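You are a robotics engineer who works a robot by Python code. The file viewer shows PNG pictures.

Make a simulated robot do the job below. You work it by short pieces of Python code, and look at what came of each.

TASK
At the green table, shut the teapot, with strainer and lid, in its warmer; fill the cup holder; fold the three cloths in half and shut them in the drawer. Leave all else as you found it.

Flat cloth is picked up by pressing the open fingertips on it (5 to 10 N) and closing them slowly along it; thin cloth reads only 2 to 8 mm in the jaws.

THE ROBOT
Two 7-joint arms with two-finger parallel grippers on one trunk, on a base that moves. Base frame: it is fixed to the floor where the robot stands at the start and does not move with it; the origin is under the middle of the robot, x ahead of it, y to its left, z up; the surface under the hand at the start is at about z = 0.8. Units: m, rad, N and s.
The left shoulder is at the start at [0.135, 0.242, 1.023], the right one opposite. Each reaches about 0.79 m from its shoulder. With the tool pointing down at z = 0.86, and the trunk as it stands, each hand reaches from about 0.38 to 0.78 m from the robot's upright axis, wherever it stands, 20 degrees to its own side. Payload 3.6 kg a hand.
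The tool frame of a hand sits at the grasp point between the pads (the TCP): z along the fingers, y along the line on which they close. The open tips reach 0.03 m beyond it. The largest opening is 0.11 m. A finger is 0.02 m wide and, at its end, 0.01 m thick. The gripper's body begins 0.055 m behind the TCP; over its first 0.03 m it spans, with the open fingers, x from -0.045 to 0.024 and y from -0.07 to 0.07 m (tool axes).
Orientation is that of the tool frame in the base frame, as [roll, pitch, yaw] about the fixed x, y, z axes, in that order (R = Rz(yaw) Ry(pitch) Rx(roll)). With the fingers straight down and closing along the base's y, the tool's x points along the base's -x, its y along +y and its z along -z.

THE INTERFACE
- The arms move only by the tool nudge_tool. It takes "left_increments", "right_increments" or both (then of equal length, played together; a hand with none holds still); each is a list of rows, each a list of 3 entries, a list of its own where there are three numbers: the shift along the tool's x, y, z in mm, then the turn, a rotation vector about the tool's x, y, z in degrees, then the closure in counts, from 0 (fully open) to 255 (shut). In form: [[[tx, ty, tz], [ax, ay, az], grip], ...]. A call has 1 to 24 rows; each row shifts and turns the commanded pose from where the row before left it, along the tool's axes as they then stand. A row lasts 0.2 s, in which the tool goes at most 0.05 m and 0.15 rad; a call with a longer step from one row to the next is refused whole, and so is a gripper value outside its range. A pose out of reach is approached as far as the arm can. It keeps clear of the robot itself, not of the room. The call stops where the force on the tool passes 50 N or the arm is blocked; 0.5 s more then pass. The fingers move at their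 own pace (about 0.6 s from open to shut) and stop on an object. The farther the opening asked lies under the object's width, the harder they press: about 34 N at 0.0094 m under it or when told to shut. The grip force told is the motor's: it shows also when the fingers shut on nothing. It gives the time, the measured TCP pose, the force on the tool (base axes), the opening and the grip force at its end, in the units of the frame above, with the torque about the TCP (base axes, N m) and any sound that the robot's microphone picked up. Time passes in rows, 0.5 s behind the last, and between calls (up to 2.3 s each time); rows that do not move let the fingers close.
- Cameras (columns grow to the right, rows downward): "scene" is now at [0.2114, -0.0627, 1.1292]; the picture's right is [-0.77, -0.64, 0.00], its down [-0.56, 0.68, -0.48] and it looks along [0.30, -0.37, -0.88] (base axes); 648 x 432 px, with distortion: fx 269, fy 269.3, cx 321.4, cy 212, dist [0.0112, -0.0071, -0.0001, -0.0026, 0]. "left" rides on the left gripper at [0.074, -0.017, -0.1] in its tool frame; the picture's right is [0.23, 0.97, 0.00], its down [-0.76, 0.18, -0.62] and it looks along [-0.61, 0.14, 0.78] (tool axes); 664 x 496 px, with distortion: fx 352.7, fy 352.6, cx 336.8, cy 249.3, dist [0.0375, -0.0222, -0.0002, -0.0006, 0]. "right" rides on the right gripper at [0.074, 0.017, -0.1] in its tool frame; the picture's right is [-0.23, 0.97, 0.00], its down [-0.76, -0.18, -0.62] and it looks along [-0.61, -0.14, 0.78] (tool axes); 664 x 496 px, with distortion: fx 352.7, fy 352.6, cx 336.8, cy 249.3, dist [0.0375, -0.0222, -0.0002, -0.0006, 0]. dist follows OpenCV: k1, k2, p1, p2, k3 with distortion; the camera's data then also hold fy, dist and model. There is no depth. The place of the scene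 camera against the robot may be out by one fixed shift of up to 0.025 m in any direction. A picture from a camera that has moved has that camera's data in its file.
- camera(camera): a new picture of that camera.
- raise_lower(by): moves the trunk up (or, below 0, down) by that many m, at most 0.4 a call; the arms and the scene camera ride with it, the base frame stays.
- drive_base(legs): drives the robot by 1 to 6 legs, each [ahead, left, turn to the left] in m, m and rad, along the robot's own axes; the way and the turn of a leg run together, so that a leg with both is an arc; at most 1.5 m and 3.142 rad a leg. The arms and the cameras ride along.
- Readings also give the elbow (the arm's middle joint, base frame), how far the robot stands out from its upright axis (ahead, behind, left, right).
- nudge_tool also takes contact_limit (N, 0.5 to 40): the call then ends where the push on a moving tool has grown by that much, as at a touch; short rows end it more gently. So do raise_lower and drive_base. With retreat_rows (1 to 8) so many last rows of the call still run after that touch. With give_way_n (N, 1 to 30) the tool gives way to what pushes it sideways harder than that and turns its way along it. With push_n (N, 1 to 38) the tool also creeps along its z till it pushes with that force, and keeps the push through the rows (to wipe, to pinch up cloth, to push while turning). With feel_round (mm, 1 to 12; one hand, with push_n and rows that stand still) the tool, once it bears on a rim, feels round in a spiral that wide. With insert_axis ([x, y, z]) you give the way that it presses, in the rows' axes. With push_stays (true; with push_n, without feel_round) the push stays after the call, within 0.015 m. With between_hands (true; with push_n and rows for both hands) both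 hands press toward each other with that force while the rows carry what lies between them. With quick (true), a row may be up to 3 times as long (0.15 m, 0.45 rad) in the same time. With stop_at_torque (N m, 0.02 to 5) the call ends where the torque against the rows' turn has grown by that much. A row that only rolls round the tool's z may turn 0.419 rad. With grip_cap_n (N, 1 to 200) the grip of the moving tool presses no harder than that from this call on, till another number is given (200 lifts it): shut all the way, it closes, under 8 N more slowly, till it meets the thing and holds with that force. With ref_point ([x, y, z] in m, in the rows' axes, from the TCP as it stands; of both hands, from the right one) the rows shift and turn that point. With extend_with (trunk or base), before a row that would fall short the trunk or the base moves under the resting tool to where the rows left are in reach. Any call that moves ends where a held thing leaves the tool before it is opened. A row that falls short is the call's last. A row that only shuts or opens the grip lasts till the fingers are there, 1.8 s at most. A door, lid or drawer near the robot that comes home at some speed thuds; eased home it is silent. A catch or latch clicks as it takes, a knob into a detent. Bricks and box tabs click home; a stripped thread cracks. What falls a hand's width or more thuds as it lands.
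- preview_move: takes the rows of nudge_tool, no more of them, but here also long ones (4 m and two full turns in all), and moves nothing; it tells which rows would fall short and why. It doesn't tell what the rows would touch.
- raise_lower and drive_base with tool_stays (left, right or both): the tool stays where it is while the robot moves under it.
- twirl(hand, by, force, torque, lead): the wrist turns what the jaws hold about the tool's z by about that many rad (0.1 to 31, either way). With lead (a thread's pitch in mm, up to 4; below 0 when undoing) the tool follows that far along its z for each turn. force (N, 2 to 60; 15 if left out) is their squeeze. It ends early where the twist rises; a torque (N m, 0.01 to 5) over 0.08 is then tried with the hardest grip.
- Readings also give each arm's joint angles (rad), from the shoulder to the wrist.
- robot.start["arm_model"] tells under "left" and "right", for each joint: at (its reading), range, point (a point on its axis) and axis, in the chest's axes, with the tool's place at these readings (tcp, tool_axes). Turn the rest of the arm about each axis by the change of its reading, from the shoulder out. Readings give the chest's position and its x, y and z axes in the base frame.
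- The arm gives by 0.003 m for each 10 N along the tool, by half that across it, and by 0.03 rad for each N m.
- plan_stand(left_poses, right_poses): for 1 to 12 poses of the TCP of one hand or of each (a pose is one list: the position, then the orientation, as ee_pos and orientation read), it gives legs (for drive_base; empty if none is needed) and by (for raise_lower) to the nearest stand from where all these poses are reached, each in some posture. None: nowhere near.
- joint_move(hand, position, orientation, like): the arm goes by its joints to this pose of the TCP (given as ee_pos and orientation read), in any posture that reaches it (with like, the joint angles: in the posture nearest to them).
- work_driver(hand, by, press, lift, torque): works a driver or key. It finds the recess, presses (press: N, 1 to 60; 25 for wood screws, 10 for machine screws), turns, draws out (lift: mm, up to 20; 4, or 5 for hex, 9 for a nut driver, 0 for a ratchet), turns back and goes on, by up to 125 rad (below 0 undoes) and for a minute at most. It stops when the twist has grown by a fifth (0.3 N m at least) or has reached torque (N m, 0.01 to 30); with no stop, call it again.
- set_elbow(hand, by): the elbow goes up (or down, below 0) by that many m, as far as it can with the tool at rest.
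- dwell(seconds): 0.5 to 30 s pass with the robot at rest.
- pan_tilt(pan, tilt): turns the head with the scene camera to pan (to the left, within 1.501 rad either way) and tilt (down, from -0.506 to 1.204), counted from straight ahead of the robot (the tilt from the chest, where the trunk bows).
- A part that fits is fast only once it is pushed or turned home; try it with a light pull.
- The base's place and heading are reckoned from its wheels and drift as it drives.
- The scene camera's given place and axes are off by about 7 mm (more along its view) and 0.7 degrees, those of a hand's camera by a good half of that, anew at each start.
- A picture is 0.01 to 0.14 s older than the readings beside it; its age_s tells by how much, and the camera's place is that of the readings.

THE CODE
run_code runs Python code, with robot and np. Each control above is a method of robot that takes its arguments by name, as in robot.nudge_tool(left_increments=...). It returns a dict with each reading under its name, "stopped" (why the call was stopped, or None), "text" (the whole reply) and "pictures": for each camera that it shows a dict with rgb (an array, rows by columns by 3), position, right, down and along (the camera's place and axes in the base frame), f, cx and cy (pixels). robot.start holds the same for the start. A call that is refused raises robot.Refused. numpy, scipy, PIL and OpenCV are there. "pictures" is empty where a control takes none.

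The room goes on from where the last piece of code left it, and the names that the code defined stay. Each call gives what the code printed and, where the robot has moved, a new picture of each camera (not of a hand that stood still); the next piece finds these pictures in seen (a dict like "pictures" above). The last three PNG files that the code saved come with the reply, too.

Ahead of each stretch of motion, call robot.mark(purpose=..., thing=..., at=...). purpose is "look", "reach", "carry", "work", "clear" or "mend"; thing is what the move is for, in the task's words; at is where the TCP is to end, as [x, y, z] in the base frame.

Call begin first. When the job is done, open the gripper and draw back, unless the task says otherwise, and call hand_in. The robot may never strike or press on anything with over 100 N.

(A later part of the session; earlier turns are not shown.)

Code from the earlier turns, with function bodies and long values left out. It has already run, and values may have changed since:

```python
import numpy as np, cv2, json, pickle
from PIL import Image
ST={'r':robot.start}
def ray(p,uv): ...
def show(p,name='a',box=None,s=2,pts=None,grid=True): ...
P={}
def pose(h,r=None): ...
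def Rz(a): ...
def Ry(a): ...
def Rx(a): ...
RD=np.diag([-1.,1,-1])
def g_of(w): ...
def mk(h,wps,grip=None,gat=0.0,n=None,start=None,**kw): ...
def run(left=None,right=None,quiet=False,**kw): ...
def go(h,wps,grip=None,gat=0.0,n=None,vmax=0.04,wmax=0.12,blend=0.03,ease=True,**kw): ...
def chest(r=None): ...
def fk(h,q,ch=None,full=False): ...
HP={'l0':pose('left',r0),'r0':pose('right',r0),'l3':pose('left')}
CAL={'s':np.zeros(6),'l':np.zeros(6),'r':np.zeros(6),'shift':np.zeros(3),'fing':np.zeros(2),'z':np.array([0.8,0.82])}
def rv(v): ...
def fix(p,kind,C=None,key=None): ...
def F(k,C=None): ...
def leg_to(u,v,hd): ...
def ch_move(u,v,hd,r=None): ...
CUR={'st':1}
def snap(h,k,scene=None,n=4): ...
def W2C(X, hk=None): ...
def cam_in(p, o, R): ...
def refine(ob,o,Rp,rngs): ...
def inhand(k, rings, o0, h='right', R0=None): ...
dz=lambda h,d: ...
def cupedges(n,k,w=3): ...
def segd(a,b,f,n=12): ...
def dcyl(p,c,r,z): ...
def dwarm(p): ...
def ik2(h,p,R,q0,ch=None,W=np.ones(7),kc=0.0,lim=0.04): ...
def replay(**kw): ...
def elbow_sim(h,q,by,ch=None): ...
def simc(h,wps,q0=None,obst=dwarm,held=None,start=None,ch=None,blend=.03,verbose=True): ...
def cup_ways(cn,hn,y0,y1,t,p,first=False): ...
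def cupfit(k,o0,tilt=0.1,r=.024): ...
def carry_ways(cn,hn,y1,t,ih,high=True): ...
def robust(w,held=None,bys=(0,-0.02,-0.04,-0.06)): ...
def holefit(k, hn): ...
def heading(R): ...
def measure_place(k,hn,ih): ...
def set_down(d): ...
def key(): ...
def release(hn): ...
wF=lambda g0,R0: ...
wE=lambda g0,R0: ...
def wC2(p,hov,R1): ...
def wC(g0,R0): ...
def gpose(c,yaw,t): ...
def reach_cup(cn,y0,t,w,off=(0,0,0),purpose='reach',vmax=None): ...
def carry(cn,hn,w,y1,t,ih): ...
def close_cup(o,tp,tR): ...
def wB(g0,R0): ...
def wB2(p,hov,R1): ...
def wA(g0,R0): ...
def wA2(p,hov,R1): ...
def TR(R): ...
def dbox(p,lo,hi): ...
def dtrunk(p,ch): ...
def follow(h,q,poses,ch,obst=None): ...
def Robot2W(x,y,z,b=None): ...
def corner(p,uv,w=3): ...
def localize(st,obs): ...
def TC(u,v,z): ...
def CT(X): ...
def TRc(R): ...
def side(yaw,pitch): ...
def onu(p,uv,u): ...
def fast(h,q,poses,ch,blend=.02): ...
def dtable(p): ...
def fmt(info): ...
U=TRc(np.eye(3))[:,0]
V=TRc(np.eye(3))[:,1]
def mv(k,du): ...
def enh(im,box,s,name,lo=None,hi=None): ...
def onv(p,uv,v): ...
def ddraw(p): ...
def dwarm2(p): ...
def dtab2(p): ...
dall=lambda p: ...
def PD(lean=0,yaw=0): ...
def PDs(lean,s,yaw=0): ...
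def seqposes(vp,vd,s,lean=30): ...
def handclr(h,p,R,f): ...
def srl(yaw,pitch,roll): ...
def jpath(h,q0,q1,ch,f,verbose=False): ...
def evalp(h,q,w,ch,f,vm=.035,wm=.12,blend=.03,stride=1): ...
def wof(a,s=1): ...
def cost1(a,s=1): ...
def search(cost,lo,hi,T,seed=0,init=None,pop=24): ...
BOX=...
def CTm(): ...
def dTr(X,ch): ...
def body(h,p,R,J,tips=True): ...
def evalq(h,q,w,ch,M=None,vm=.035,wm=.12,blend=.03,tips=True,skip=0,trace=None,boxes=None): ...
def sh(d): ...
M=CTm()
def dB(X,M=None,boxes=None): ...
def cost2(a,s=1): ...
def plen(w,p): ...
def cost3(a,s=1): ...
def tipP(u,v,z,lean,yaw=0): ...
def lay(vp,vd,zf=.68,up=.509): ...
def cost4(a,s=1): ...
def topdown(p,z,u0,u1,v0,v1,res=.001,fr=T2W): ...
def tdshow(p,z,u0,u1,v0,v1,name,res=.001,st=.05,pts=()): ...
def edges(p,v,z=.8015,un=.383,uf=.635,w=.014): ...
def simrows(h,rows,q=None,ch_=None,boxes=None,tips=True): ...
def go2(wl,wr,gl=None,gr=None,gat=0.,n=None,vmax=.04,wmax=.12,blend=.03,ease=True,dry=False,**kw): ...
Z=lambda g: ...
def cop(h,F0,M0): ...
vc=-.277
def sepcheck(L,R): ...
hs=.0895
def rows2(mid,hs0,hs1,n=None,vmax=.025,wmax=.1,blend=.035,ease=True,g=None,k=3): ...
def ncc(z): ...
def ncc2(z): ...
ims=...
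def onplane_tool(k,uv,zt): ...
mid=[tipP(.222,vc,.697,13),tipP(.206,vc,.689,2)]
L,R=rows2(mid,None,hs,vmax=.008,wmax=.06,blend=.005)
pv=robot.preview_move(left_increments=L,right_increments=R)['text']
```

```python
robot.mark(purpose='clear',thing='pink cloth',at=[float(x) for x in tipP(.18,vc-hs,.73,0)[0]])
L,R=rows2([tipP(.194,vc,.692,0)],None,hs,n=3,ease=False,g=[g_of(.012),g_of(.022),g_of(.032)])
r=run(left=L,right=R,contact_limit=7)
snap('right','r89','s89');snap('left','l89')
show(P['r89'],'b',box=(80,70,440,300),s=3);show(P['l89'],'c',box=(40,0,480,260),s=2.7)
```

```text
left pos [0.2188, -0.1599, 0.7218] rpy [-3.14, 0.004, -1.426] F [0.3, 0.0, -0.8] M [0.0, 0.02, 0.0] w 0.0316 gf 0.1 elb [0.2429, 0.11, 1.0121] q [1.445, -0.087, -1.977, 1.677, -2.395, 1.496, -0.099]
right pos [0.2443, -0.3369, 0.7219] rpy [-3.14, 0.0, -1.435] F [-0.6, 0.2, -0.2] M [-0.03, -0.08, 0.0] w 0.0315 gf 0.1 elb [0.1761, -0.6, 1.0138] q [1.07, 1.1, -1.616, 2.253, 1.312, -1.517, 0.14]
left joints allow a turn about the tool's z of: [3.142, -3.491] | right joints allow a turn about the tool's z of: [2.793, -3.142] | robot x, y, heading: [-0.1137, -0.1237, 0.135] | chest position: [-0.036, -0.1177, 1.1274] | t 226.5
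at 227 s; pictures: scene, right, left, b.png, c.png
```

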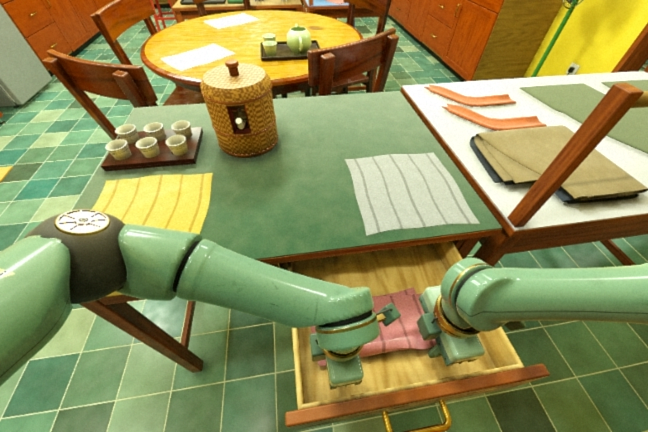

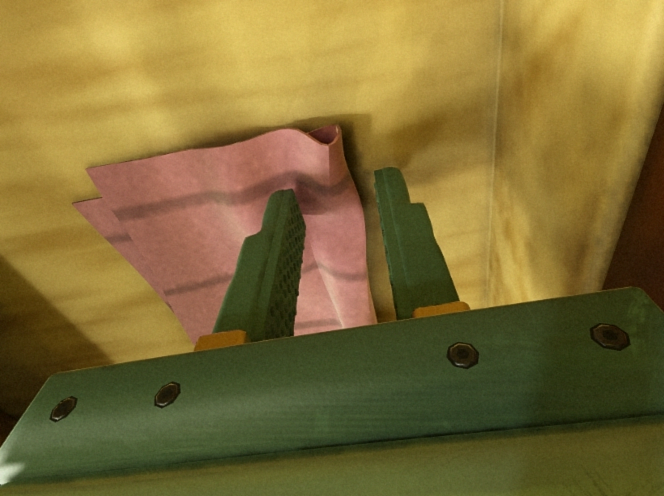

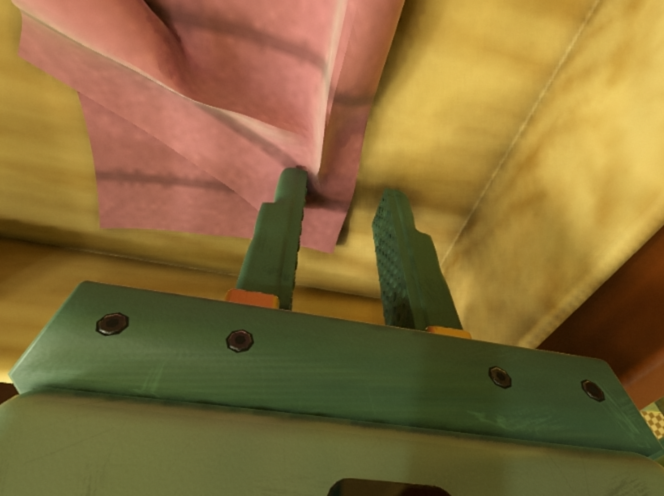

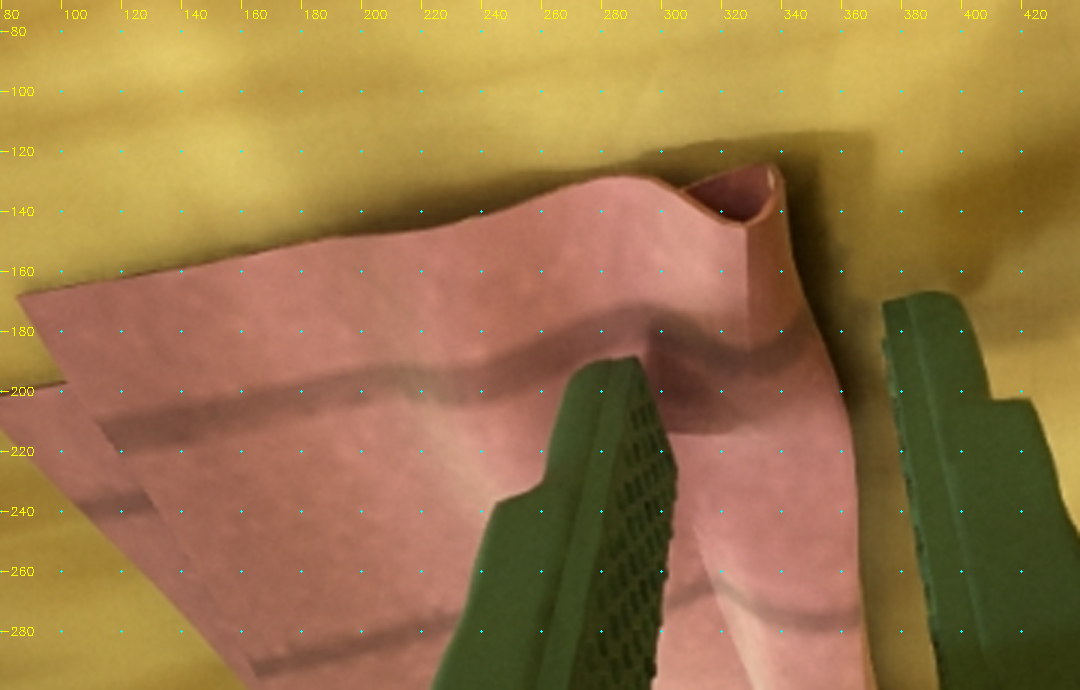

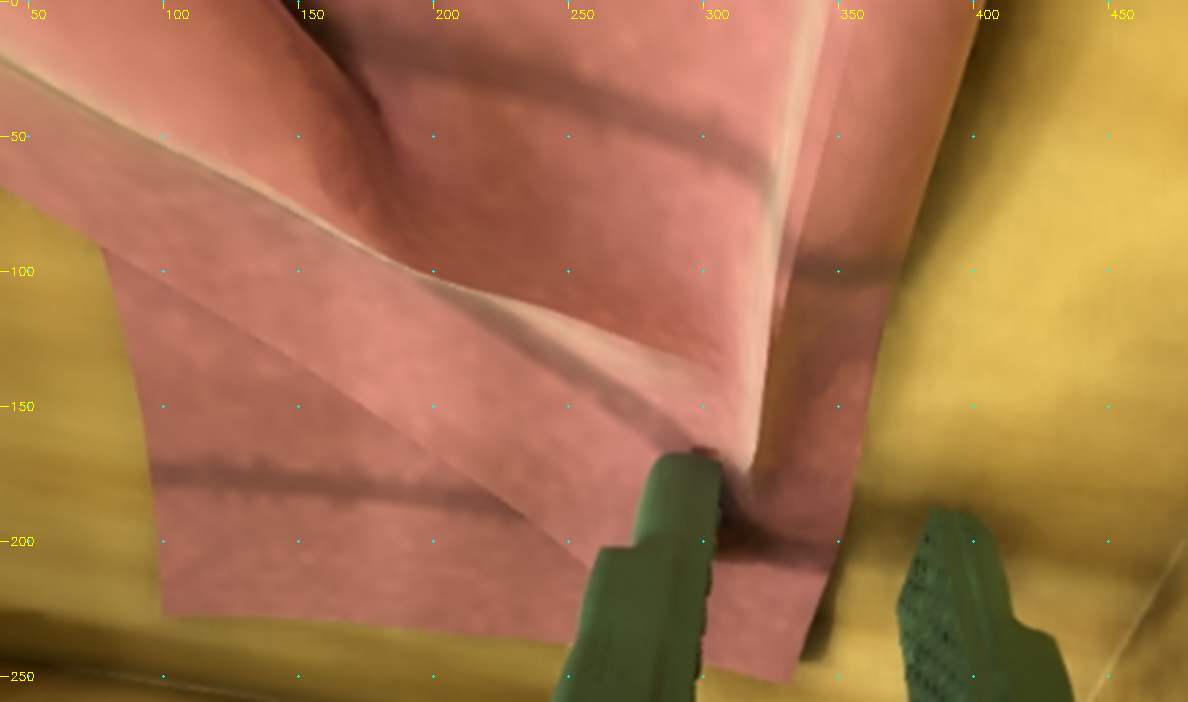

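```python
show(P['l89'],'c',box=(0,0,260,260),s=4);show(P['s89'],'b',box=(290,260,460,390),s=7)
ims=[tdshow(F(k),.68,.15,.38,-.46,-.10,None,.0006,pts=[CT(pose(h)[0]+.03*pose(h)[1][:,2])[:2] for h in('left','right')]) for k in('l89','r89','l88','s89')]
Image.fromarray(np.vstack([np.hstack(ims[:2]),np.hstack(ims[2:])])).save('a.png')
```

```text
at 227 s; pictures: c.png, b.png, a.png
```

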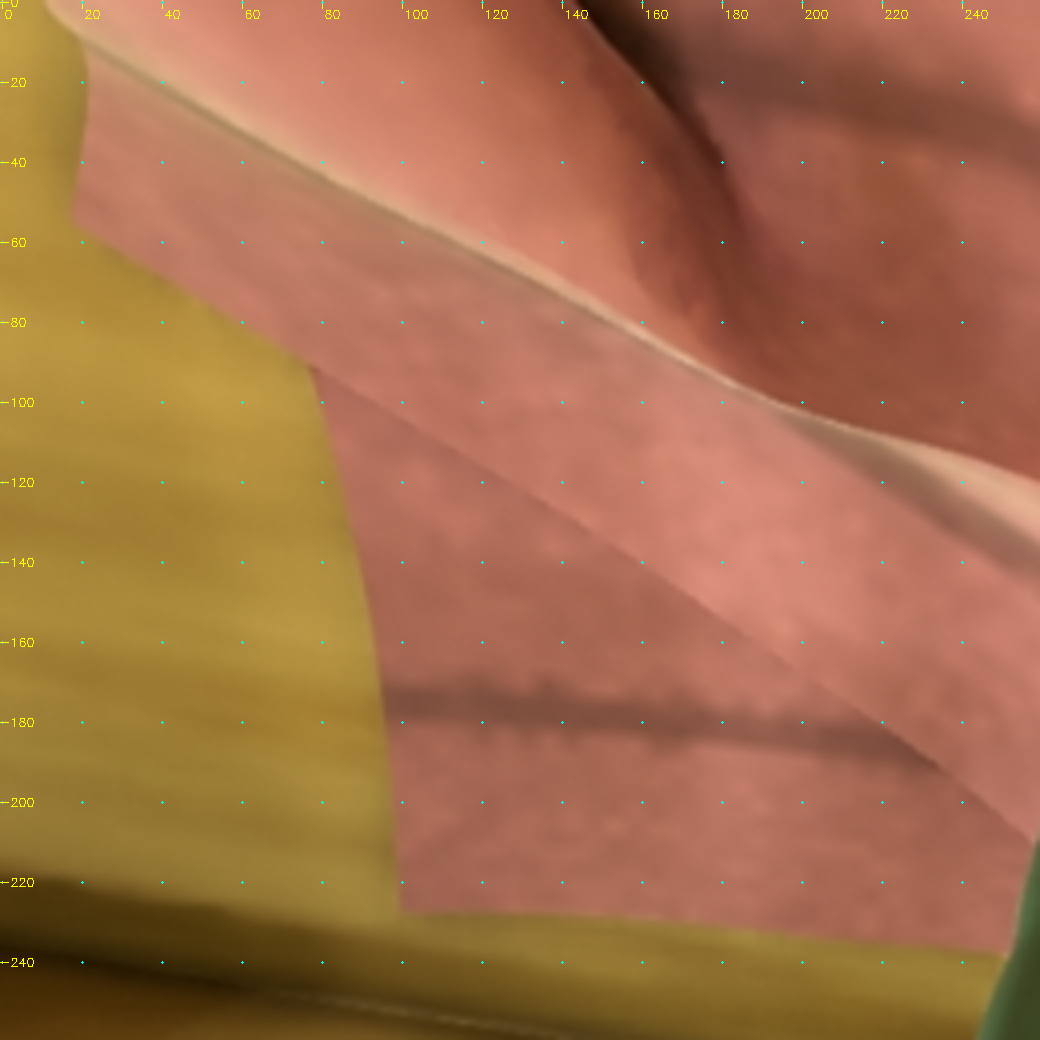

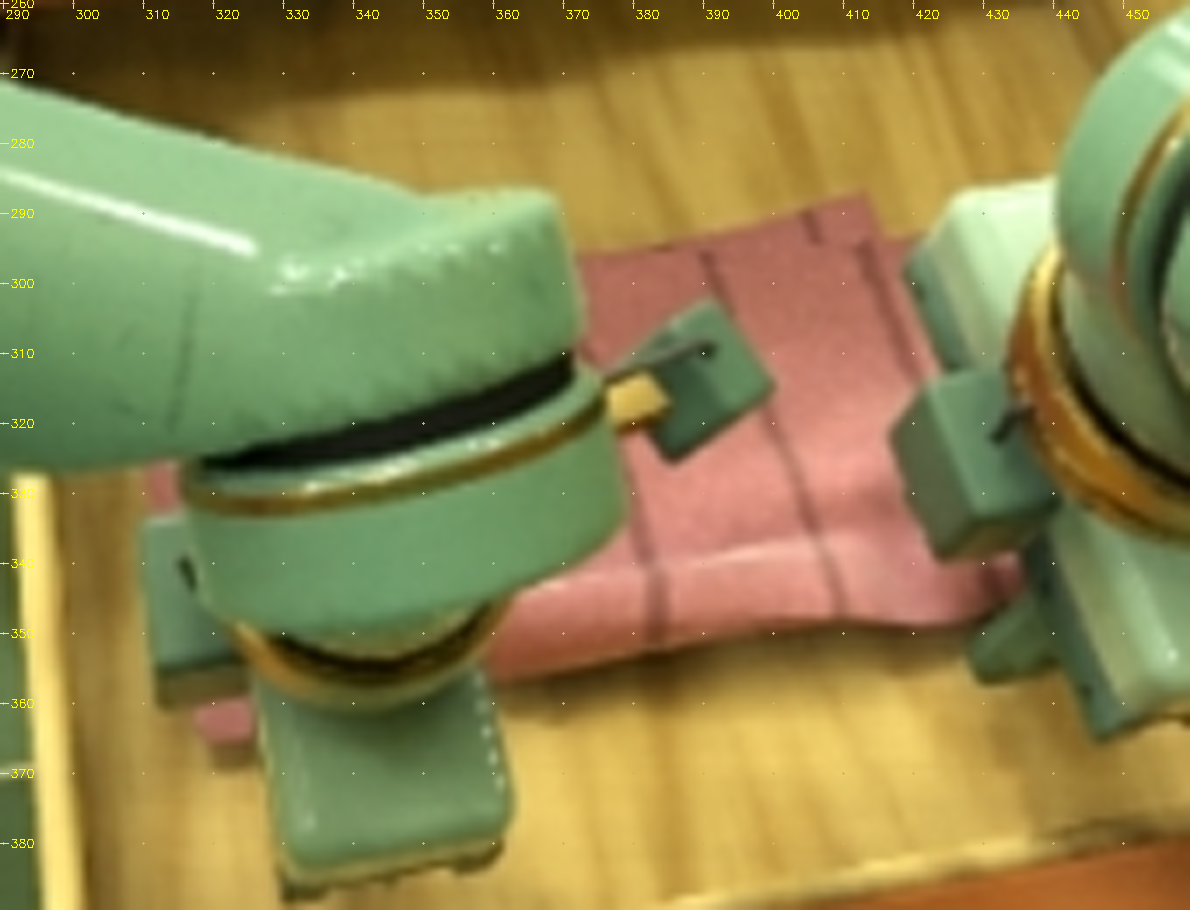

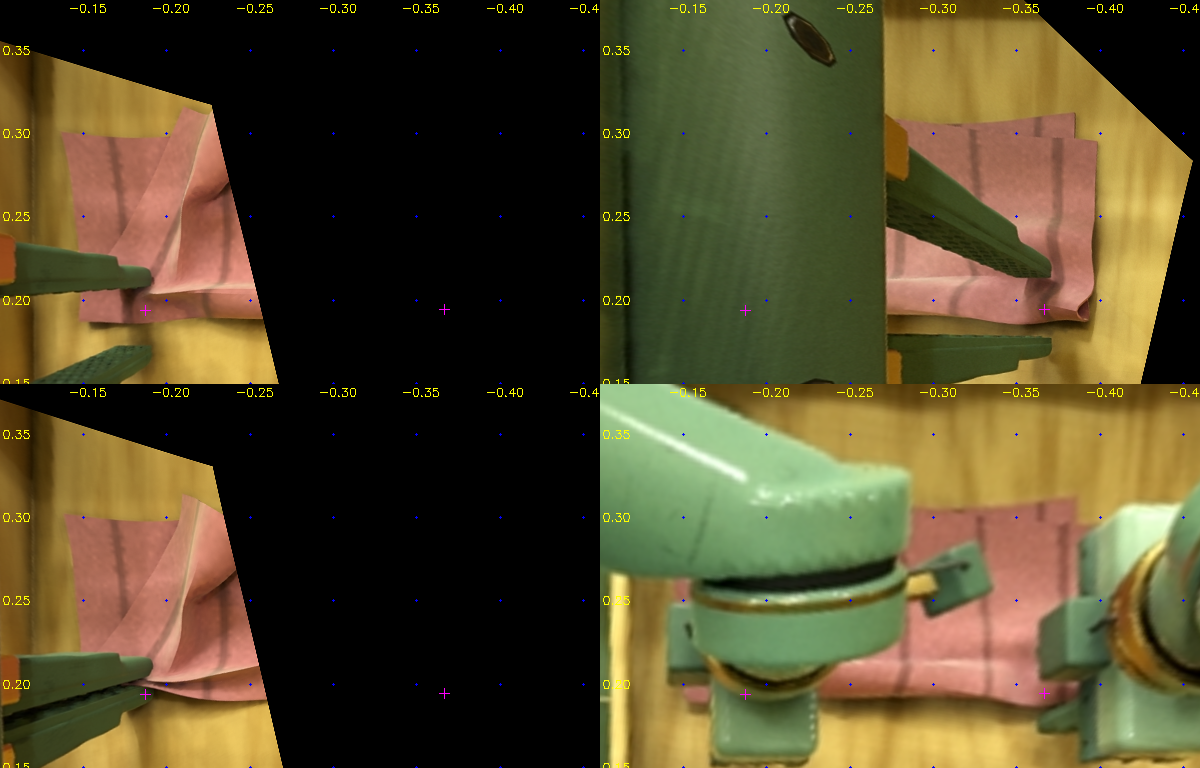

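```python
HPTS=np.array([(x,y,z) for x in(-.026,.024) for y in(-.06,0,.06) for z in(-.055,-.095)]+[(-.045,y,z) for y in(-.025,.025) for z in(-.06,-.095)]+[(x,y,.03) for x in(-.01,.01) for y in(-.04,.04)])
def body(h,p,R,J,tips=True):
    sg=1 if h=='right' else -1;s=np.linspace(0,1,7)[:,None];hp=HPTS if tips else HPTS[:-4]
    X=np.vstack([J[1]+(J[3]-J[1])*s[2:],J[3]+(J[5]-J[3])*s,J[5]+(p-R[:,2]*.12-J[5])*s[::3],p+R@np.array([.078,sg*.017,-.103]),p+hp@R.T])
    return X,np.r_[[.05]*5,[.045]*7,[.045]*3,.028,[0]*len(hp)]
BOX[4,1,2]=.678
def tipQ(u,v,z,lean,roll=0,yaw=0):
    R=TRc(Rz(yaw)@Rx(roll)@Ry(-lean)@Rz(90)@RD);return (TC(u,v,z)-R[:,2]*.03,R)
print(np.abs(tipQ(.3,0,.7,20)[1]-tipP(.3,0,.7,20)[1]).max(), CT(tipQ(.3,0,.7,20,8)[0]))
q=np.array(ST['r']['left_joint angles']);ch=chest()
for roll in(0,8):
    q=np.array(ST['r']['left_joint angles'])
    for w in[tipQ(.19,-.187,.735,0),tipQ(.30,-.213,.735,16,roll),tipQ(.314,-.214,.70,18,roll),tipQ(.314,-.214,.682,18,roll),tipQ(.324,-.155,.682,18,roll),tipQ(.30,-.16,.76,15,roll)]:
        d=evalq('left',q,[w],ch,tips=False,vm=.015);q=d['q'];print(roll,sh(d))
```

```text
2.220446049250313e-16 [ 0.2897 -0.0039  0.7279]
0 ok=1.0 n=3.0 m=0.319 L=0.036 tot=0.102 obst=0.024 who=(0, 26, 0) trunk=0.128 q=[ 1.53 -0.07 -1.92  1.78 -2.35  1.56 -0.09] err=0.0 elb=[0.26 0.08 1.04]
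0 ok=1.0 n=8.0 m=0.239 L=0.035 tot=0.248 obst=0.044 who=(7, 16, 6) trunk=0.134 q=[ 1.6  -0.16 -1.98  1.53 -2.47  1.5  -0.14] err=0.0 elb=[0.26 0.05 1.06]
0 ok=1.0 n=3.0 m=0.215 L=0.039 tot=0.109 obst=0.018 who=(2, 22, 6) trunk=0.176 q=[ 1.52 -0.19 -2.03  1.42 -2.52  1.43 -0.13] err=0.0 elb=[0.26 0.05 1.03]
0 ok=1.0 n=2.0 m=0.205 L=0.024 tot=0.047 obst=0.018 who=(1, 22, 6) trunk=0.174 q=[ 1.48 -0.2  -2.05  1.38 -2.54  1.4  -0.13] err=0.0 elb=[0.25 0.04 1.02]
0 ok=1.0 n=4.0 m=0.25 L=0.05 tot=0.184 obst=0.008 who=(3, 16, 6) trunk=0.18 q=[ 1.52 -0.02 -2.07  1.56 -2.58  1.37 -0.09] err=0.0 elb=[0.27 0.1  1.03]
0 ok=1.0 n=6.0 m=0.301 L=0.039 tot=0.198 obst=0.011 who=(0, 22, 6) trunk=0.176 q=[ 1.69  0.01 -1.98  1.76 -2.45  1.5  -0.11] err=0.0 elb=[0.28 0.11 1.08]
8 ok=1.0 n=3.0 m=0.319 L=0.036 tot=0.102 obst=0.024 who=(0, 26, 0) trunk=0.128 q=[ 1.53 -0.07 -1.92  1.78 -2.35  1.56 -0.09] err=0.0 elb=[0.26 0.08 1.04]
8 ok=1.0 n=8.0 m=0.125 L=0.054 tot=0.374 obst=0.041 who=(7, 22, 6) trunk=0.134 q=[ 1.62 -0.28 -2.02  1.4  -2.39  1.59 -0.24] err=0.0 elb=[0.25 0.02 1.07]
8 ok=1.0 n=3.0 m=0.099 L=0.041 tot=0.114 obst=0.018 who=(2, 22, 6) trunk=0.164 q=[ 1.54 -0.3  -2.08  1.29 -2.44  1.53 -0.24] err=0.0 elb=[0.25 0.01 1.04]
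8 ok=1.0 n=2.0 m=0.088 L=0.026 tot=0.05 obst=0.018 who=(1, 16, 6) trunk=0.161 q=[ 1.5  -0.31 -2.1   1.24 -2.45  1.5  -0.24] err=0.0 elb=[0.24 0.01 1.03]
8 ok=1.0 n=4.0 m=0.133 L=0.059 tot=0.211 obst=0.008 who=(3, 16, 6) trunk=0.167 q=[ 1.55 -0.14 -2.12  1.45 -2.49  1.47 -0.17] err=0.0 elb=[0.26 0.06 1.04]
8 ok=1.0 n=6.0 m=0.27 L=0.039 tot=0.2 obst=0.011 who=(0, 22, 6) trunk=0.177 q=[ 1.72 -0.11 -2.02  1.65 -2.37  1.6  -0.19] err=0.0 elb=[0.27 0.07 1.09]
at 227 s; pictures: none, as the robot has not moved
```

```python
wl=[tipQ(.186,-.187,.735,2),tipQ(.29,-.21,.738,20,4),tipQ(.314,-.214,.712,24,4)]
wr=[tipP(.186,-.367,.735,0),tipP(.24,-.40,.82,0),tipP(.30,-.42,.86,5)]
robot.mark(purpose='mend',thing='pink cloth',at=[float(x) for x in tipQ(.314,-.214,.682,24,4)[0]])
N=13;L=mk('left',wl,255,.3,N,vmax=.02,blend=.015);R=mk('right',wr,g_of(.05),.3,N,vmax=.02,blend=.015)
ok=True
for h,rows in(('left',L),('right',R)):
    s=simrows(h,rows,tips=False);print(h,len(rows),'err %.4f m %.2f'%(max(x[1] for x in s),min(x[3] for x in s)),np.round([x[2] for x in s],3),s[-1][0].round(2));ok&=max(x[1] for x in s)<.002 and min(x[2] for x in s)>.012
if ok:
    r=run(left=L,right=R)
    snap('right','r90','s90');snap('left','l90')
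    ims=[tdshow(F(k),.68,.15,.38,-.46,-.10,None,.0006,pts=[CT(pose(h)[0]+.03*pose(h)[1][:,2])[:2] for h in('left',)]) for k in('l90','r90')]
    Image.fromarray(np.hstack(ims)).save('a.png')
```

```text
left 13 err 0.0002 m 0.14 [0.016 0.023 0.037 0.045 0.047 0.051 0.058 0.067 0.066 0.056 0.044 0.035 0.031] [ 1.58 -0.26 -2.09  1.44 -2.58  1.52 -0.07]
right 13 err 0.0001 m 0.13 [0.017 0.028 0.047 0.065 0.083 0.102 0.114 0.12  0.126 0.128 0.114 0.105 0.101] [ 1.48  1.24 -1.39  2.2   1.93 -1.81 -0.05]
left pos [0.3301, -0.1732, 0.7393] rpy [-2.726, 0.071, -1.431] F [0.2, 0.1, -0.4] M [-0.02, 0.0, -0.02] w 0.0 gf 26.8 elb [0.248, 0.0591, 1.0511] q [1.578, -0.262, -2.093, 1.44, -2.571, 1.518, -0.077]
right pos [0.3542, -0.3753, 0.8896] rpy [-3.061, 0.004, -1.428] F [-0.6, 0.3, 0.2] M [-0.04, -0.08, -0.01] w 0.0505 gf 0.0 elb [0.179, -0.6191, 1.089] q [1.466, 1.23, -1.374, 2.192, 1.937, -1.815, -0.054]
left joints allow a turn about the tool's z of: [3.142, -3.316] | right joints allow a turn about the tool's z of: [2.967, -2.967] | robot x, y, heading: [-0.1137, -0.1237, 0.135] | chest position: [-0.0359, -0.1179, 1.1274] | t 229.6
at 230 s; pictures: scene, right, left, a.png
```

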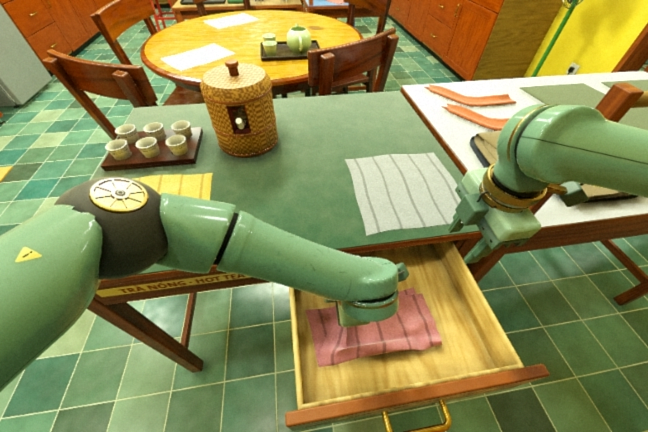

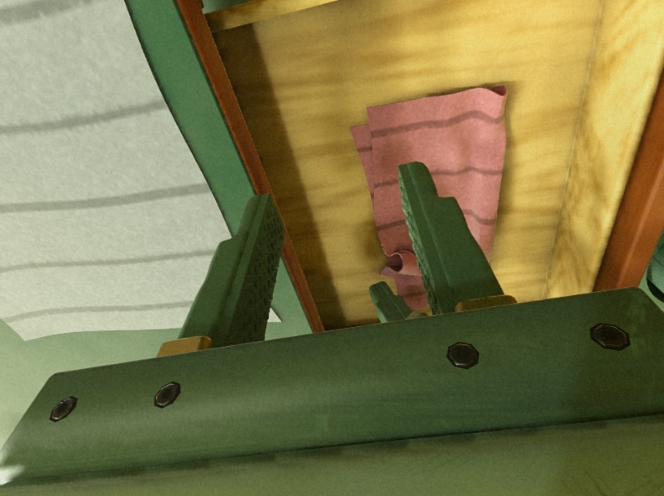

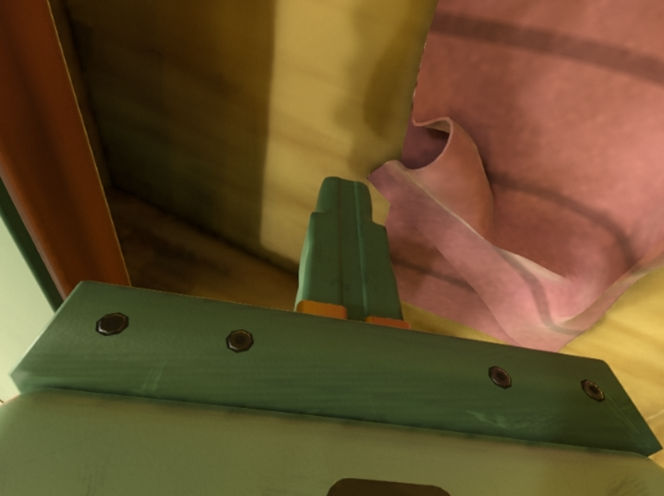

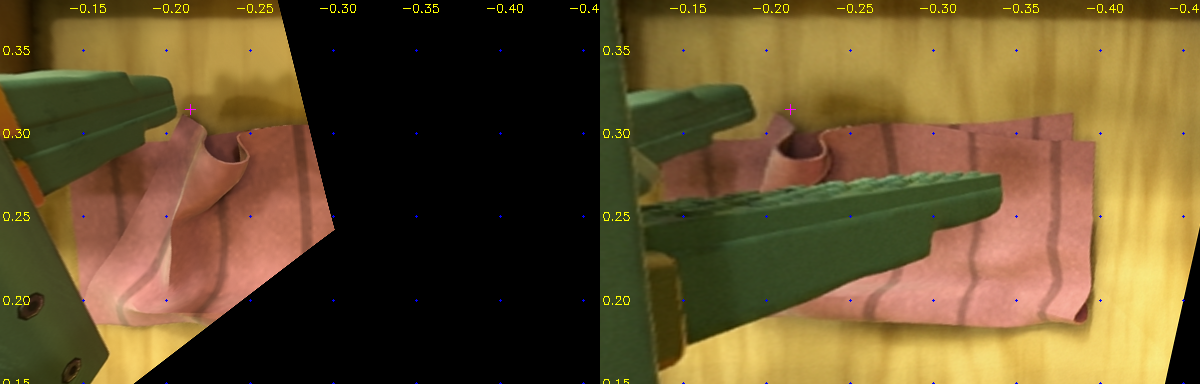

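```python
r=go('left',[tipQ(.308,-.210,.686,24,0)],n=5,contact_limit=4)
r=run(left=[Z(255)]*5,push_n=3.5)
snap('left','l91');snap('right','r91')
print(CT(pose('left')[0]+.03*pose('left')[1][:,2]))
show(P['l91'],'a',box=(260,100,600,360),s=3.5)
```

```text
STOPPED: stopped in row 5 (left hand): the force on the tool changed by as much as was asked; the commanded pose now lies on the row's line, as far along as the tool got
left pos [0.3238, -0.1692, 0.7185] rpy [-2.719, 0.008, -1.435] F [0.9, -0.1, 1.2] M [-0.01, -0.03, 0.0] w 0.0 gf 26.3 elb [0.2459, 0.0709, 1.0351] q [1.525, -0.222, -2.112, 1.47, -2.649, 1.454, 0.005]
left joints allow a turn about the tool's z of: [3.316, -3.142] | robot x, y, heading: [-0.1137, -0.1237, 0.135] | chest position: [-0.036, -0.1177, 1.1274] | stopped in row 5 (left hand): the force on the tool changed by as much as was asked; the commanded pose now lies on the row's line, as far along as the tool got | t 231.5
left pos [0.3241, -0.169, 0.7183] rpy [-2.719, 0.002, -1.435] F [-0.1, 0.7, 3.6] M [0.0, 0.01, -0.01] w 0.0 gf 26.6 elb [0.2459, 0.0729, 1.0339] q [1.524, -0.216, -2.11, 1.473, -2.653, 1.447, 0.01]
left joints allow a turn about the tool's z of: [3.316, -3.142] | robot x, y, heading: [-0.1137, -0.1237, 0.135] | chest position: [-0.0362, -0.1177, 1.1275] | t 232.6
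[ 0.3091 -0.2114  0.6909]
at 233 s; pictures: scene, left, a.png
```

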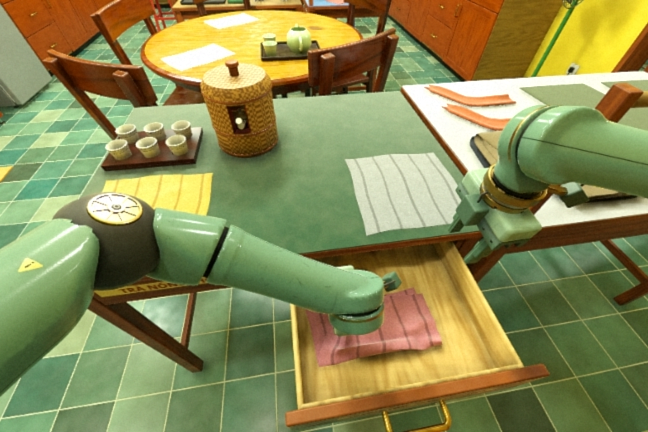

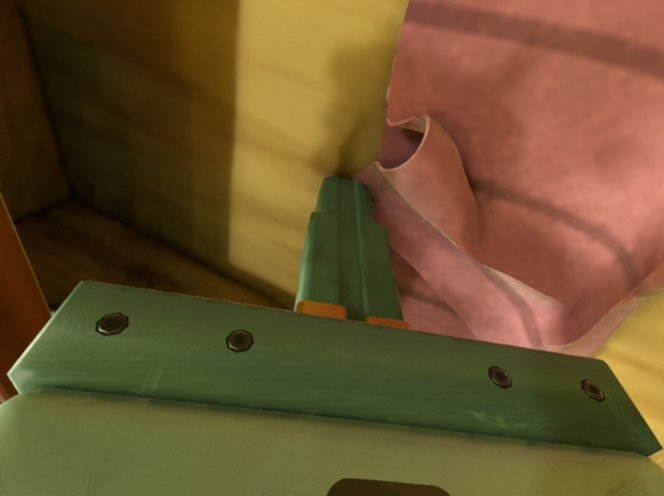

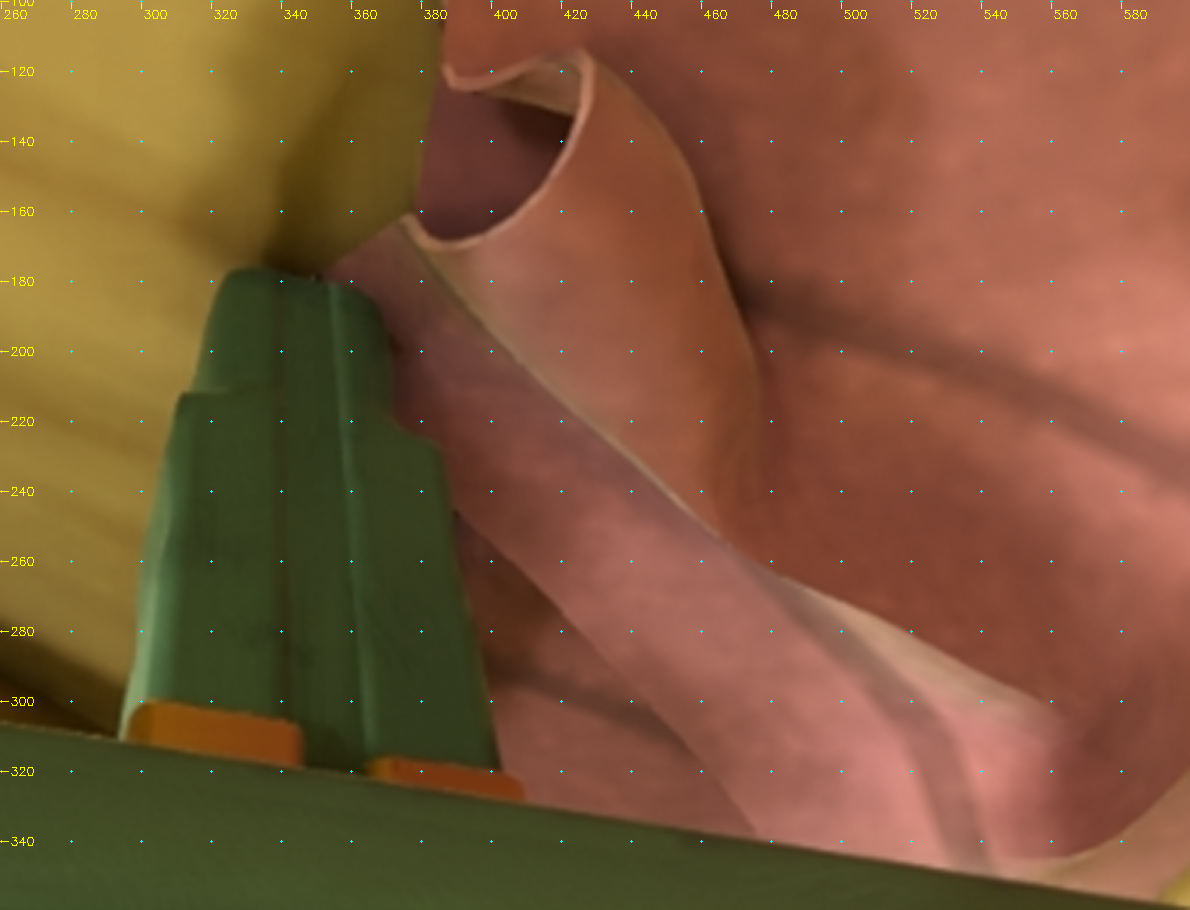

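```python
p0,R0=pose('left')
r=go('left',[(p0+U*.006+V*.031,),(p0+U*.005+V*.060,)],vmax=.008,blend=.01,push_n=3.5)
snap('left','l92');snap('right','r92','s92')
ims=[tdshow(F(k),.683,.15,.38,-.46,-.10,None,.0006,pts=[CT(pose(h)[0]+.03*pose(h)[1][:,2])[:2] for h in('left',)]) for k in('l92','r92')]
Image.fromarray(np.hstack(ims)).save('a.png')
```

```text
left pos [0.3212, -0.11, 0.7178] rpy [-2.716, -0.003, -1.438] F [1.3, -1.7, 3.8] M [-0.09, -0.02, -0.02] w 0.0 gf 26.7 elb [0.253, 0.1261, 1.0441] q [1.569, -0.047, -2.149, 1.67, -2.721, 1.424, 0.075]
left joints allow a turn about the tool's z of: [3.491, -2.967] | robot x, y, heading: [-0.1137, -0.1237, 0.135] | chest position: [-0.0361, -0.1178, 1.1274] | t 234.9
at 235 s; pictures: scene, left, a.png
```

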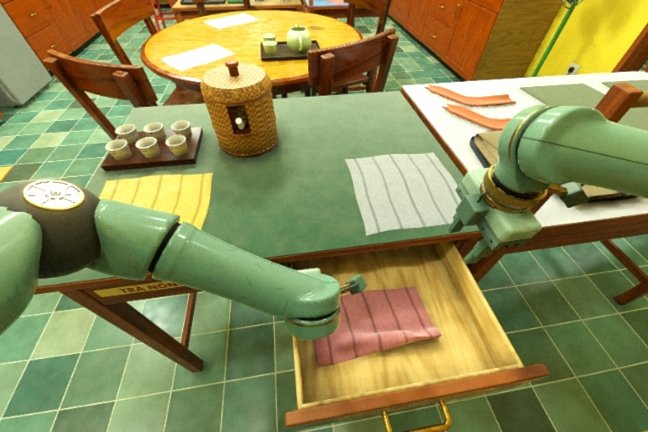

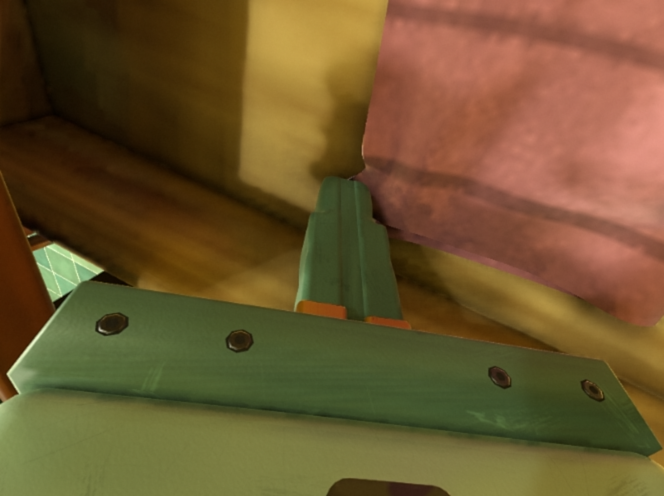

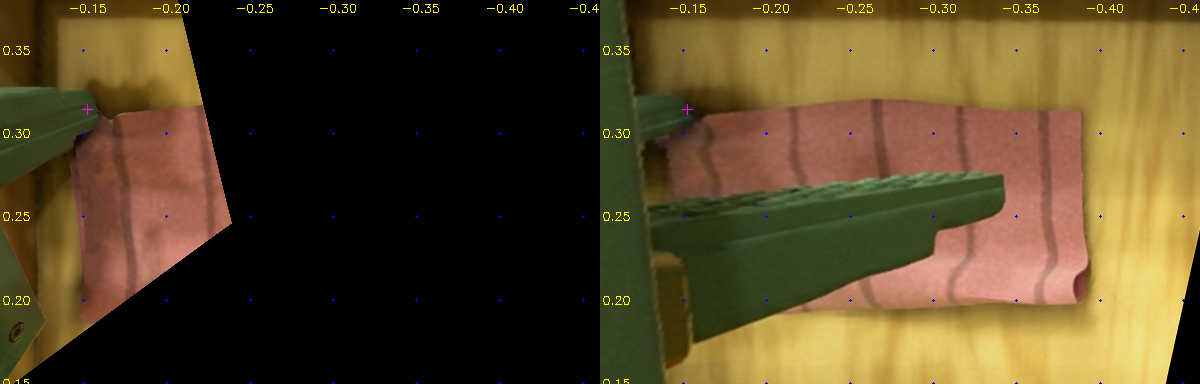

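```python
BOX[4,1,2]=.685
qL0=np.array([1.527,0.112,-1.4,0.81,-2.419,1.822,-1.447]);qR0=np.array([1.531,0.15,-1.424,0.853,1.88,-1.801,-0.318])
def chC(u,v,hd):
    c,C=ch_move(u,v,hd);d=CAL['st_%s'%CUR['st']];Q=rv([0,0,-d[2]]);return W2C(c),Q@C
def layw(v0,vc,s,hs=.0895,zf=.695):
    return [tipP(.505,v0,.925,2),tipP(.46,vc+s*hs,.925,5),tipP(.355,vc+s*hs,.925,12),tipP(.338,vc+s*hs,zf+.108,20),tipP(.29,vc+s*hs,zf+.08,20),tipP(.235,vc+s*hs,zf+.03,15),tipP(.205,vc+s*hs,zf+.008,2),tipP(.19,vc+s*hs,zf+.04,0),tipP(.3,vc+s*hs,.87,3)]
def standcheck(u0,v0,hd,eb=0,vc=-.29,vl=-.318,vr=-.500,verbose=False):
    c=chC(u0,v0,hd);out={}
    for h,q0,vp,s in(('left',qL0,vl,1),('right',qR0,vr,-1)):
        q=q0
        p0,R0=fk(h,q,c);d=evalq(h,q,[tipP(.508,vp,.802,0)],c,M,tips=False,skip=99)
        if not d['ok']: return None
        q=d['q']
        if eb and h=='right': q=elbow_sim(h,q,eb,c)
        d=evalq(h,q,layw(vp,vc,s),c,M,tips=False,boxes=BOX[8:11],blend=.015);d['q0']=q;out[h]=d
        if not d['ok']: return None
    X=np.array([TC(.065,v,.70) for v in(-.35,-.3,-.245)]+[TC(.105,v,z) for v in np.linspace(-.5,-.093,9) for z in(.67,.77)])
    out['dr']=dTr(X,c).min();return out
for hd in(0,-6,-12,-18):
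    for v0 in(-.34,-.3,-.26,-.22,-.18,-.14):
        for u0 in(-.13,-.11):
            for eb in(0,-.05):
                o=standcheck(u0,v0,hd,eb)
                if o: print(hd,v0,u0,eb,'post %.3f'%o['right']['obst'],'mR %.2f mL %.2f'%(o['right']['m'],o['left']['m']),'q4 %.2f %.2f'%(o['left']['q0'][3],o['right']['q0'][3]),'err %.3f'%max(o['left']['err'],o['right']['err']),'dr %.3f'%o['dr'],'tr %.3f'%min(o['left']['trunk'],o['right']['trunk']))
```

```text
0 -0.34 -0.13 0 post -0.035 mR 0.41 mL 0.05 q4 0.58 0.97 err 0.000 dr 0.070 tr 0.121
0 -0.34 -0.13 -0.05 post -0.032 mR 0.41 mL 0.05 q4 0.58 0.97 err 0.000 dr 0.070 tr 0.120
0 -0.34 -0.11 0 post -0.045 mR 0.36 mL 0.04 q4 0.82 1.13 err 0.000 dr 0.050 tr 0.101
0 -0.34 -0.11 -0.05 post -0.042 mR 0.36 mL 0.04 q4 0.82 1.13 err 0.000 dr 0.050 tr 0.101
0 -0.3 -0.13 0 post -0.030 mR 0.32 mL 0.04 q4 0.29 1.02 err 0.000 dr 0.070 tr 0.121
0 -0.3 -0.13 -0.05 post -0.026 mR 0.32 mL 0.04 q4 0.29 1.02 err 0.000 dr 0.070 tr 0.118
0 -0.3 -0.11 0 post -0.038 mR 0.27 mL 0.04 q4 0.62 1.17 err 0.000 dr 0.050 tr 0.101
0 -0.3 -0.11 -0.05 post -0.036 mR 0.27 mL 0.04 q4 0.62 1.17 err 0.000 dr 0.050 tr 0.101
-6 -0.34 -0.13 0 post -0.023 mR 0.42 mL 0.04 q4 0.91 0.69 err 0.006 dr 0.059 tr 0.115
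-6 -0.34 -0.13 -0.05 post 0.009 mR 0.06 mL 0.04 q4 0.91 0.69 err 0.006 dr 0.059 tr 0.071
-6 -0.3 -0.13 0 post -0.017 mR 0.41 mL 0.04 q4 0.74 0.76 err 0.000 dr 0.063 tr 0.109
-6 -0.3 -0.13 -0.05 post 0.006 mR 0.11 mL 0.04 q4 0.74 0.76 err 0.000 dr 0.063 tr 0.092
-6 -0.3 -0.11 0 post -0.028 mR 0.36 mL 0.04 q4 0.93 0.96 err 0.000 dr 0.043 tr 0.090
-6 -0.3 -0.11 -0.05 post -0.023 mR 0.36 mL 0.04 q4 0.93 0.96 err 0.000 dr 0.043 tr 0.090
-6 -0.26 -0.13 0 post -0.009 mR 0.34 mL 0.04 q4 0.43 0.78 err 0.000 dr 0.067 tr 0.113
-6 -0.26 -0.13 -0.05 post 0.013 mR 0.15 mL 0.04 q4 0.43 0.78 err 0.000 dr 0.067 tr 0.105
-6 -0.26 -0.11 0 post -0.021 mR 0.28 mL 0.04 q4 0.73 0.98 err 0.000 dr 0.047 tr 0.094
-6 -0.26 -0.11 -0.05 post -0.013 mR 0.28 mL 0.04 q4 0.73 0.98 err 0.000 dr 0.047 tr 0.094
-6 -0.22 -0.11 0 post -0.011 mR 0.23 mL 0.04 q4 0.30 0.97 err 0.000 dr 0.051 tr 0.098
-6 -0.22 -0.11 -0.05 post -0.000 mR 0.23 mL 0.04 q4 0.30 0.97 err 0.000 dr 0.051 tr 0.098
-12 -0.3 -0.13 0 post 0.005 mR 0.32 mL 0.04 q4 1.00 0.21 err 0.005 dr 0.054 tr 0.101
-12 -0.3 -0.13 -0.05 post 0.038 mR 0.04 mL 0.04 q4 1.00 0.22 err 0.005 dr 0.054 tr 0.063
-12 -0.26 -0.13 0 post 0.012 mR 0.40 mL 0.04 q4 0.83 0.23 err 0.000 dr 0.062 tr 0.102
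-12 -0.26 -0.11 0 post -0.005 mR 0.37 mL 0.04 q4 1.00 0.70 err 0.000 dr 0.043 tr 0.083
-12 -0.26 -0.11 -0.05 post 0.029 mR 0.04 mL 0.04 q4 1.00 0.70 err 0.000 dr 0.043 tr 0.077
-12 -0.22 -0.13 0 post 0.022 mR 0.37 mL 0.04 q4 0.57 0.22 err 0.000 dr 0.071 tr 0.111
-12 -0.22 -0.13 -0.05 post 0.058 mR 0.06 mL 0.04 q4 0.57 0.22 err 0.010 dr 0.071 tr 0.082
-12 -0.22 -0.11 0 post 0.005 mR 0.31 mL 0.05 q4 0.80 0.70 err 0.000 dr 0.051 tr 0.091
-12 -0.22 -0.11 -0.05 post 0.038 mR 0.06 mL 0.05 q4 0.80 0.70 err 0.000 dr 0.051 tr 0.091
-12 -0.18 -0.11 0 post 0.017 mR 0.27 mL 0.04 q4 0.44 0.66 err 0.000 dr 0.059 tr 0.099
-12 -0.18 -0.11 -0.05 post 0.055 mR 0.06 mL 0.04 q4 0.44 0.66 err 0.000 dr 0.059 tr 0.099
at 235 s; pictures: none, as the robot has not moved
```

```python
def layw(v0,vc,s,hs=.0895,zf=.697,roll=0):
    return [tipQ(.505,v0,.93,0,roll),tipQ(.46,vc+s*hs,.93,0,roll*.6),tipQ(.345,vc+s*hs,.93,0),tipP(.325,vc+s*hs,zf+.112,0),tipP(.28,vc+s*hs,zf+.08,0),tipP(.225,vc+s*hs,zf+.03,0),tipP(.198,vc+s*hs,zf+.005,0),tipP(.19,vc+s*hs,zf+.04,0),tipP(.3,vc+s*hs,.87,0)]
def standcheck(u0,v0,hd,roll=0,vc=-.29,vl=-.318,vr=-.500,verbose=False):
    c=chC(u0,v0,hd);out={}
    for h,q0,vp,s in(('left',qL0,vl,1),('right',qR0,vr,-1)):
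        q=q0
        p0,R0=fk(h,q,c);d=evalq(h,q,[tipQ(.508,vp,.802,0,roll)],c,M,tips=False,skip=99)
        if not d['ok']: return None
        q=d['q']
        d=evalq(h,q,layw(vp,vc,s,roll=roll),c,M,tips=False,boxes=BOX[8:11],blend=.015);d['q0']=q;out[h]=d
        if not d['ok']: return None
    X=np.array([TC(.065,v,.70) for v in(-.35,-.3,-.245)]+[TC(.105,v,z) for v in np.linspace(-.5,-.093,9) for z in(.67,.77)])
    out['dr']=dTr(X,c).min();return out
for roll in(-8,-14):
  for hd in(0,-5,-9):
    for v0 in(-.28,-.25,-.22,-.19,-.16):
        for u0 in(-.13,):
                o=standcheck(u0,v0,hd,roll)
                if o: print(roll,hd,v0,u0,'post %.3f'%o['right']['obst'],tuple(int(x) for x in o['right']['who']),'mR %.2f mL %.2f'%(o['right']['m'],o['left']['m']),'q4 %.2f %.2f'%(o['left']['q0'][3],o['right']['q0'][3]),'err %.3f'%max(o['left']['err'],o['right']['err']),'dr %.3f'%o['dr'],'tr %.3f'%min(o['left']['trunk'],o['right']['trunk']))
pl=CT(pose('left')[0]+.03*pose('left')[1][:,2])
wl=[tipQ(pl[0]-.008,pl[1],.73,24),tipQ(.305,-.14,.845,12),tipP(.42,-.06,.86,3),tipP(.509,-.013,.845,0)]
wr=[tipP(.34,-.32,.865,3),tipP(.509,-.199,.845,0)]
L,R=go2(wl,wr,g_of(.042),g_of(.042),gat=.4,vmax=.032,blend=.02,dry=True)
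for h,rows in(('left',L),('right',R)):
    s=simrows(h,rows,tips=True);print(h,len(rows),'err %.4f m %.2f'%(max(x[1] for x in s),min(x[3] for x in s)),np.round([x[2] for x in s],3),s[-1][0].round(2))
print(sepcheck(L,R))
```

```text
-8 0 -0.28 -0.13 post -0.021 (2, 7, 1) mR 0.29 mL 0.06 q4 0.19 1.00 err 0.000 dr 0.070 tr 0.131
-8 -5 -0.28 -0.13 post -0.003 (2, 7, 1) mR 0.36 mL 0.04 q4 0.73 0.79 err 0.000 dr 0.066 tr 0.123
-8 -5 -0.25 -0.13 post 0.005 (2, 7, 1) mR 0.31 mL 0.04 q4 0.54 0.82 err 0.000 dr 0.069 tr 0.125
-8 -5 -0.22 -0.13 post 0.014 (2, 7, 1) mR 0.27 mL 0.20 q4 0.37 0.83 err 0.000 dr 0.071 tr 0.128
-8 -9 -0.28 -0.13 post 0.016 (2, 7, 1) mR 0.38 mL 0.10 q4 0.92 0.53 err 0.000 dr 0.062 tr 0.115
-8 -9 -0.25 -0.13 post 0.023 (2, 7, 1) mR 0.38 mL 0.10 q4 0.79 0.58 err 0.000 dr 0.067 tr 0.119
-8 -9 -0.22 -0.13 post 0.031 (2, 7, 1) mR 0.34 mL 0.04 q4 0.60 0.60 err 0.000 dr 0.071 tr 0.124
-8 -9 -0.19 -0.13 post 0.041 (2, 7, 1) mR 0.30 mL 0.05 q4 0.27 0.60 err 0.000 dr 0.076 tr 0.129
-14 0 -0.28 -0.13 post -0.005 (2, 7, 1) mR 0.29 mL 0.07 q4 0.51 0.97 err 0.000 dr 0.070 tr 0.131
-14 0 -0.25 -0.13 post 0.002 (2, 7, 1) mR 0.24 mL 0.04 q4 0.20 1.00 err 0.000 dr 0.070 tr 0.131
-14 -5 -0.28 -0.13 post 0.013 (2, 7, 1) mR 0.36 mL 0.05 q4 0.82 0.75 err 0.000 dr 0.066 tr 0.123
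-14 -5 -0.25 -0.13 post 0.019 (2, 7, 1) mR 0.31 mL 0.05 q4 0.68 0.79 err 0.000 dr 0.069 tr 0.125
-14 -5 -0.22 -0.13 post 0.027 (2, 7, 1) mR 0.27 mL 0.06 q4 0.45 0.81 err 0.000 dr 0.071 tr 0.128
-14 -9 -0.28 -0.13 post 0.034 (2, 7, 1) mR 0.34 mL 0.10 q4 0.99 0.45 err 0.000 dr 0.062 tr 0.115
-14 -9 -0.25 -0.13 post 0.038 (2, 7, 1) mR 0.38 mL 0.10 q4 0.88 0.53 err 0.000 dr 0.067 tr 0.119
-14 -9 -0.22 -0.13 post 0.045 (2, 7, 1) mR 0.33 mL 0.04 q4 0.74 0.58 err 0.000 dr 0.071 tr 0.124
-14 -9 -0.19 -0.13 post 0.054 (2, 7, 1) mR 0.30 mL 0.05 q4 0.52 0.59 err 0.000 dr 0.076 tr 0.129
left 15 err 0.0002 m 0.15 [-0.001  0.02   0.02   0.02   0.031  0.05   0.055  0.057  0.056  0.055  0.057  0.053  0.049  0.046  0.045] [ 1.82  0.17 -1.9   0.93 -1.81  1.59 -1.31]
right 15 err 0.0001 m 0.33 [0.067 0.066 0.065 0.066 0.066 0.065 0.063 0.059 0.055 0.053 0.051 0.049 0.047 0.045 0.045] [ 1.59  0.13 -1.37  0.88  1.94 -1.93 -0.23]
[0.3058 0.2818 0.2503 0.2216 0.1959 0.1808 0.1796 0.1812 0.1831 0.1854 0.1868 0.1863 0.186  0.186  0.186 ]
at 235 s; pictures: none, as the robot has not moved
```

```python
robot.mark(purpose='reach',thing='yellow cloth',at=[float(x) for x in TC(.509,.084,.875)])
r=run(left=L,right=R)
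snap('right','r93','s93')
tdshow(F('s93'),.685,.12,.38,-.50,-.10,'a',.0005)
print(leg_to(-.131,.175,0))
```

```text
left pos [0.5065, 0.0587, 0.873] rpy [3.136, 0.003, -1.429] F [0.0, -0.1, -0.1] M [0.01, 0.0, 0.0] w 0.0421 gf 0.1 elb [0.2569, 0.1902, 1.1239] q [1.812, 0.164, -1.901, 0.916, -1.817, 1.599, -1.319]
right pos [0.5323, -0.1269, 0.8745] rpy [3.136, -0.002, -1.428] F [-1.1, 0.5, 0.1] M [-0.07, -0.16, 0.0] w 0.0414 gf 0.1 elb [0.3228, -0.3262, 1.0699] q [1.588, 0.133, -1.377, 0.876, 1.944, -1.927, -0.232]
left joints allow a turn about the tool's z of: [1.571, -4.363] | right joints allow a turn about the tool's z of: [3.316, -2.793] | robot x, y, heading: [-0.1137, -0.1237, 0.135] | chest position: [-0.0358, -0.1176, 1.1274] | t 238.7
[-0.0020964919182946138, 0.2806891448195253, 0.012131255943121977]
at 239 s; pictures: scene, right, left, a.png
```

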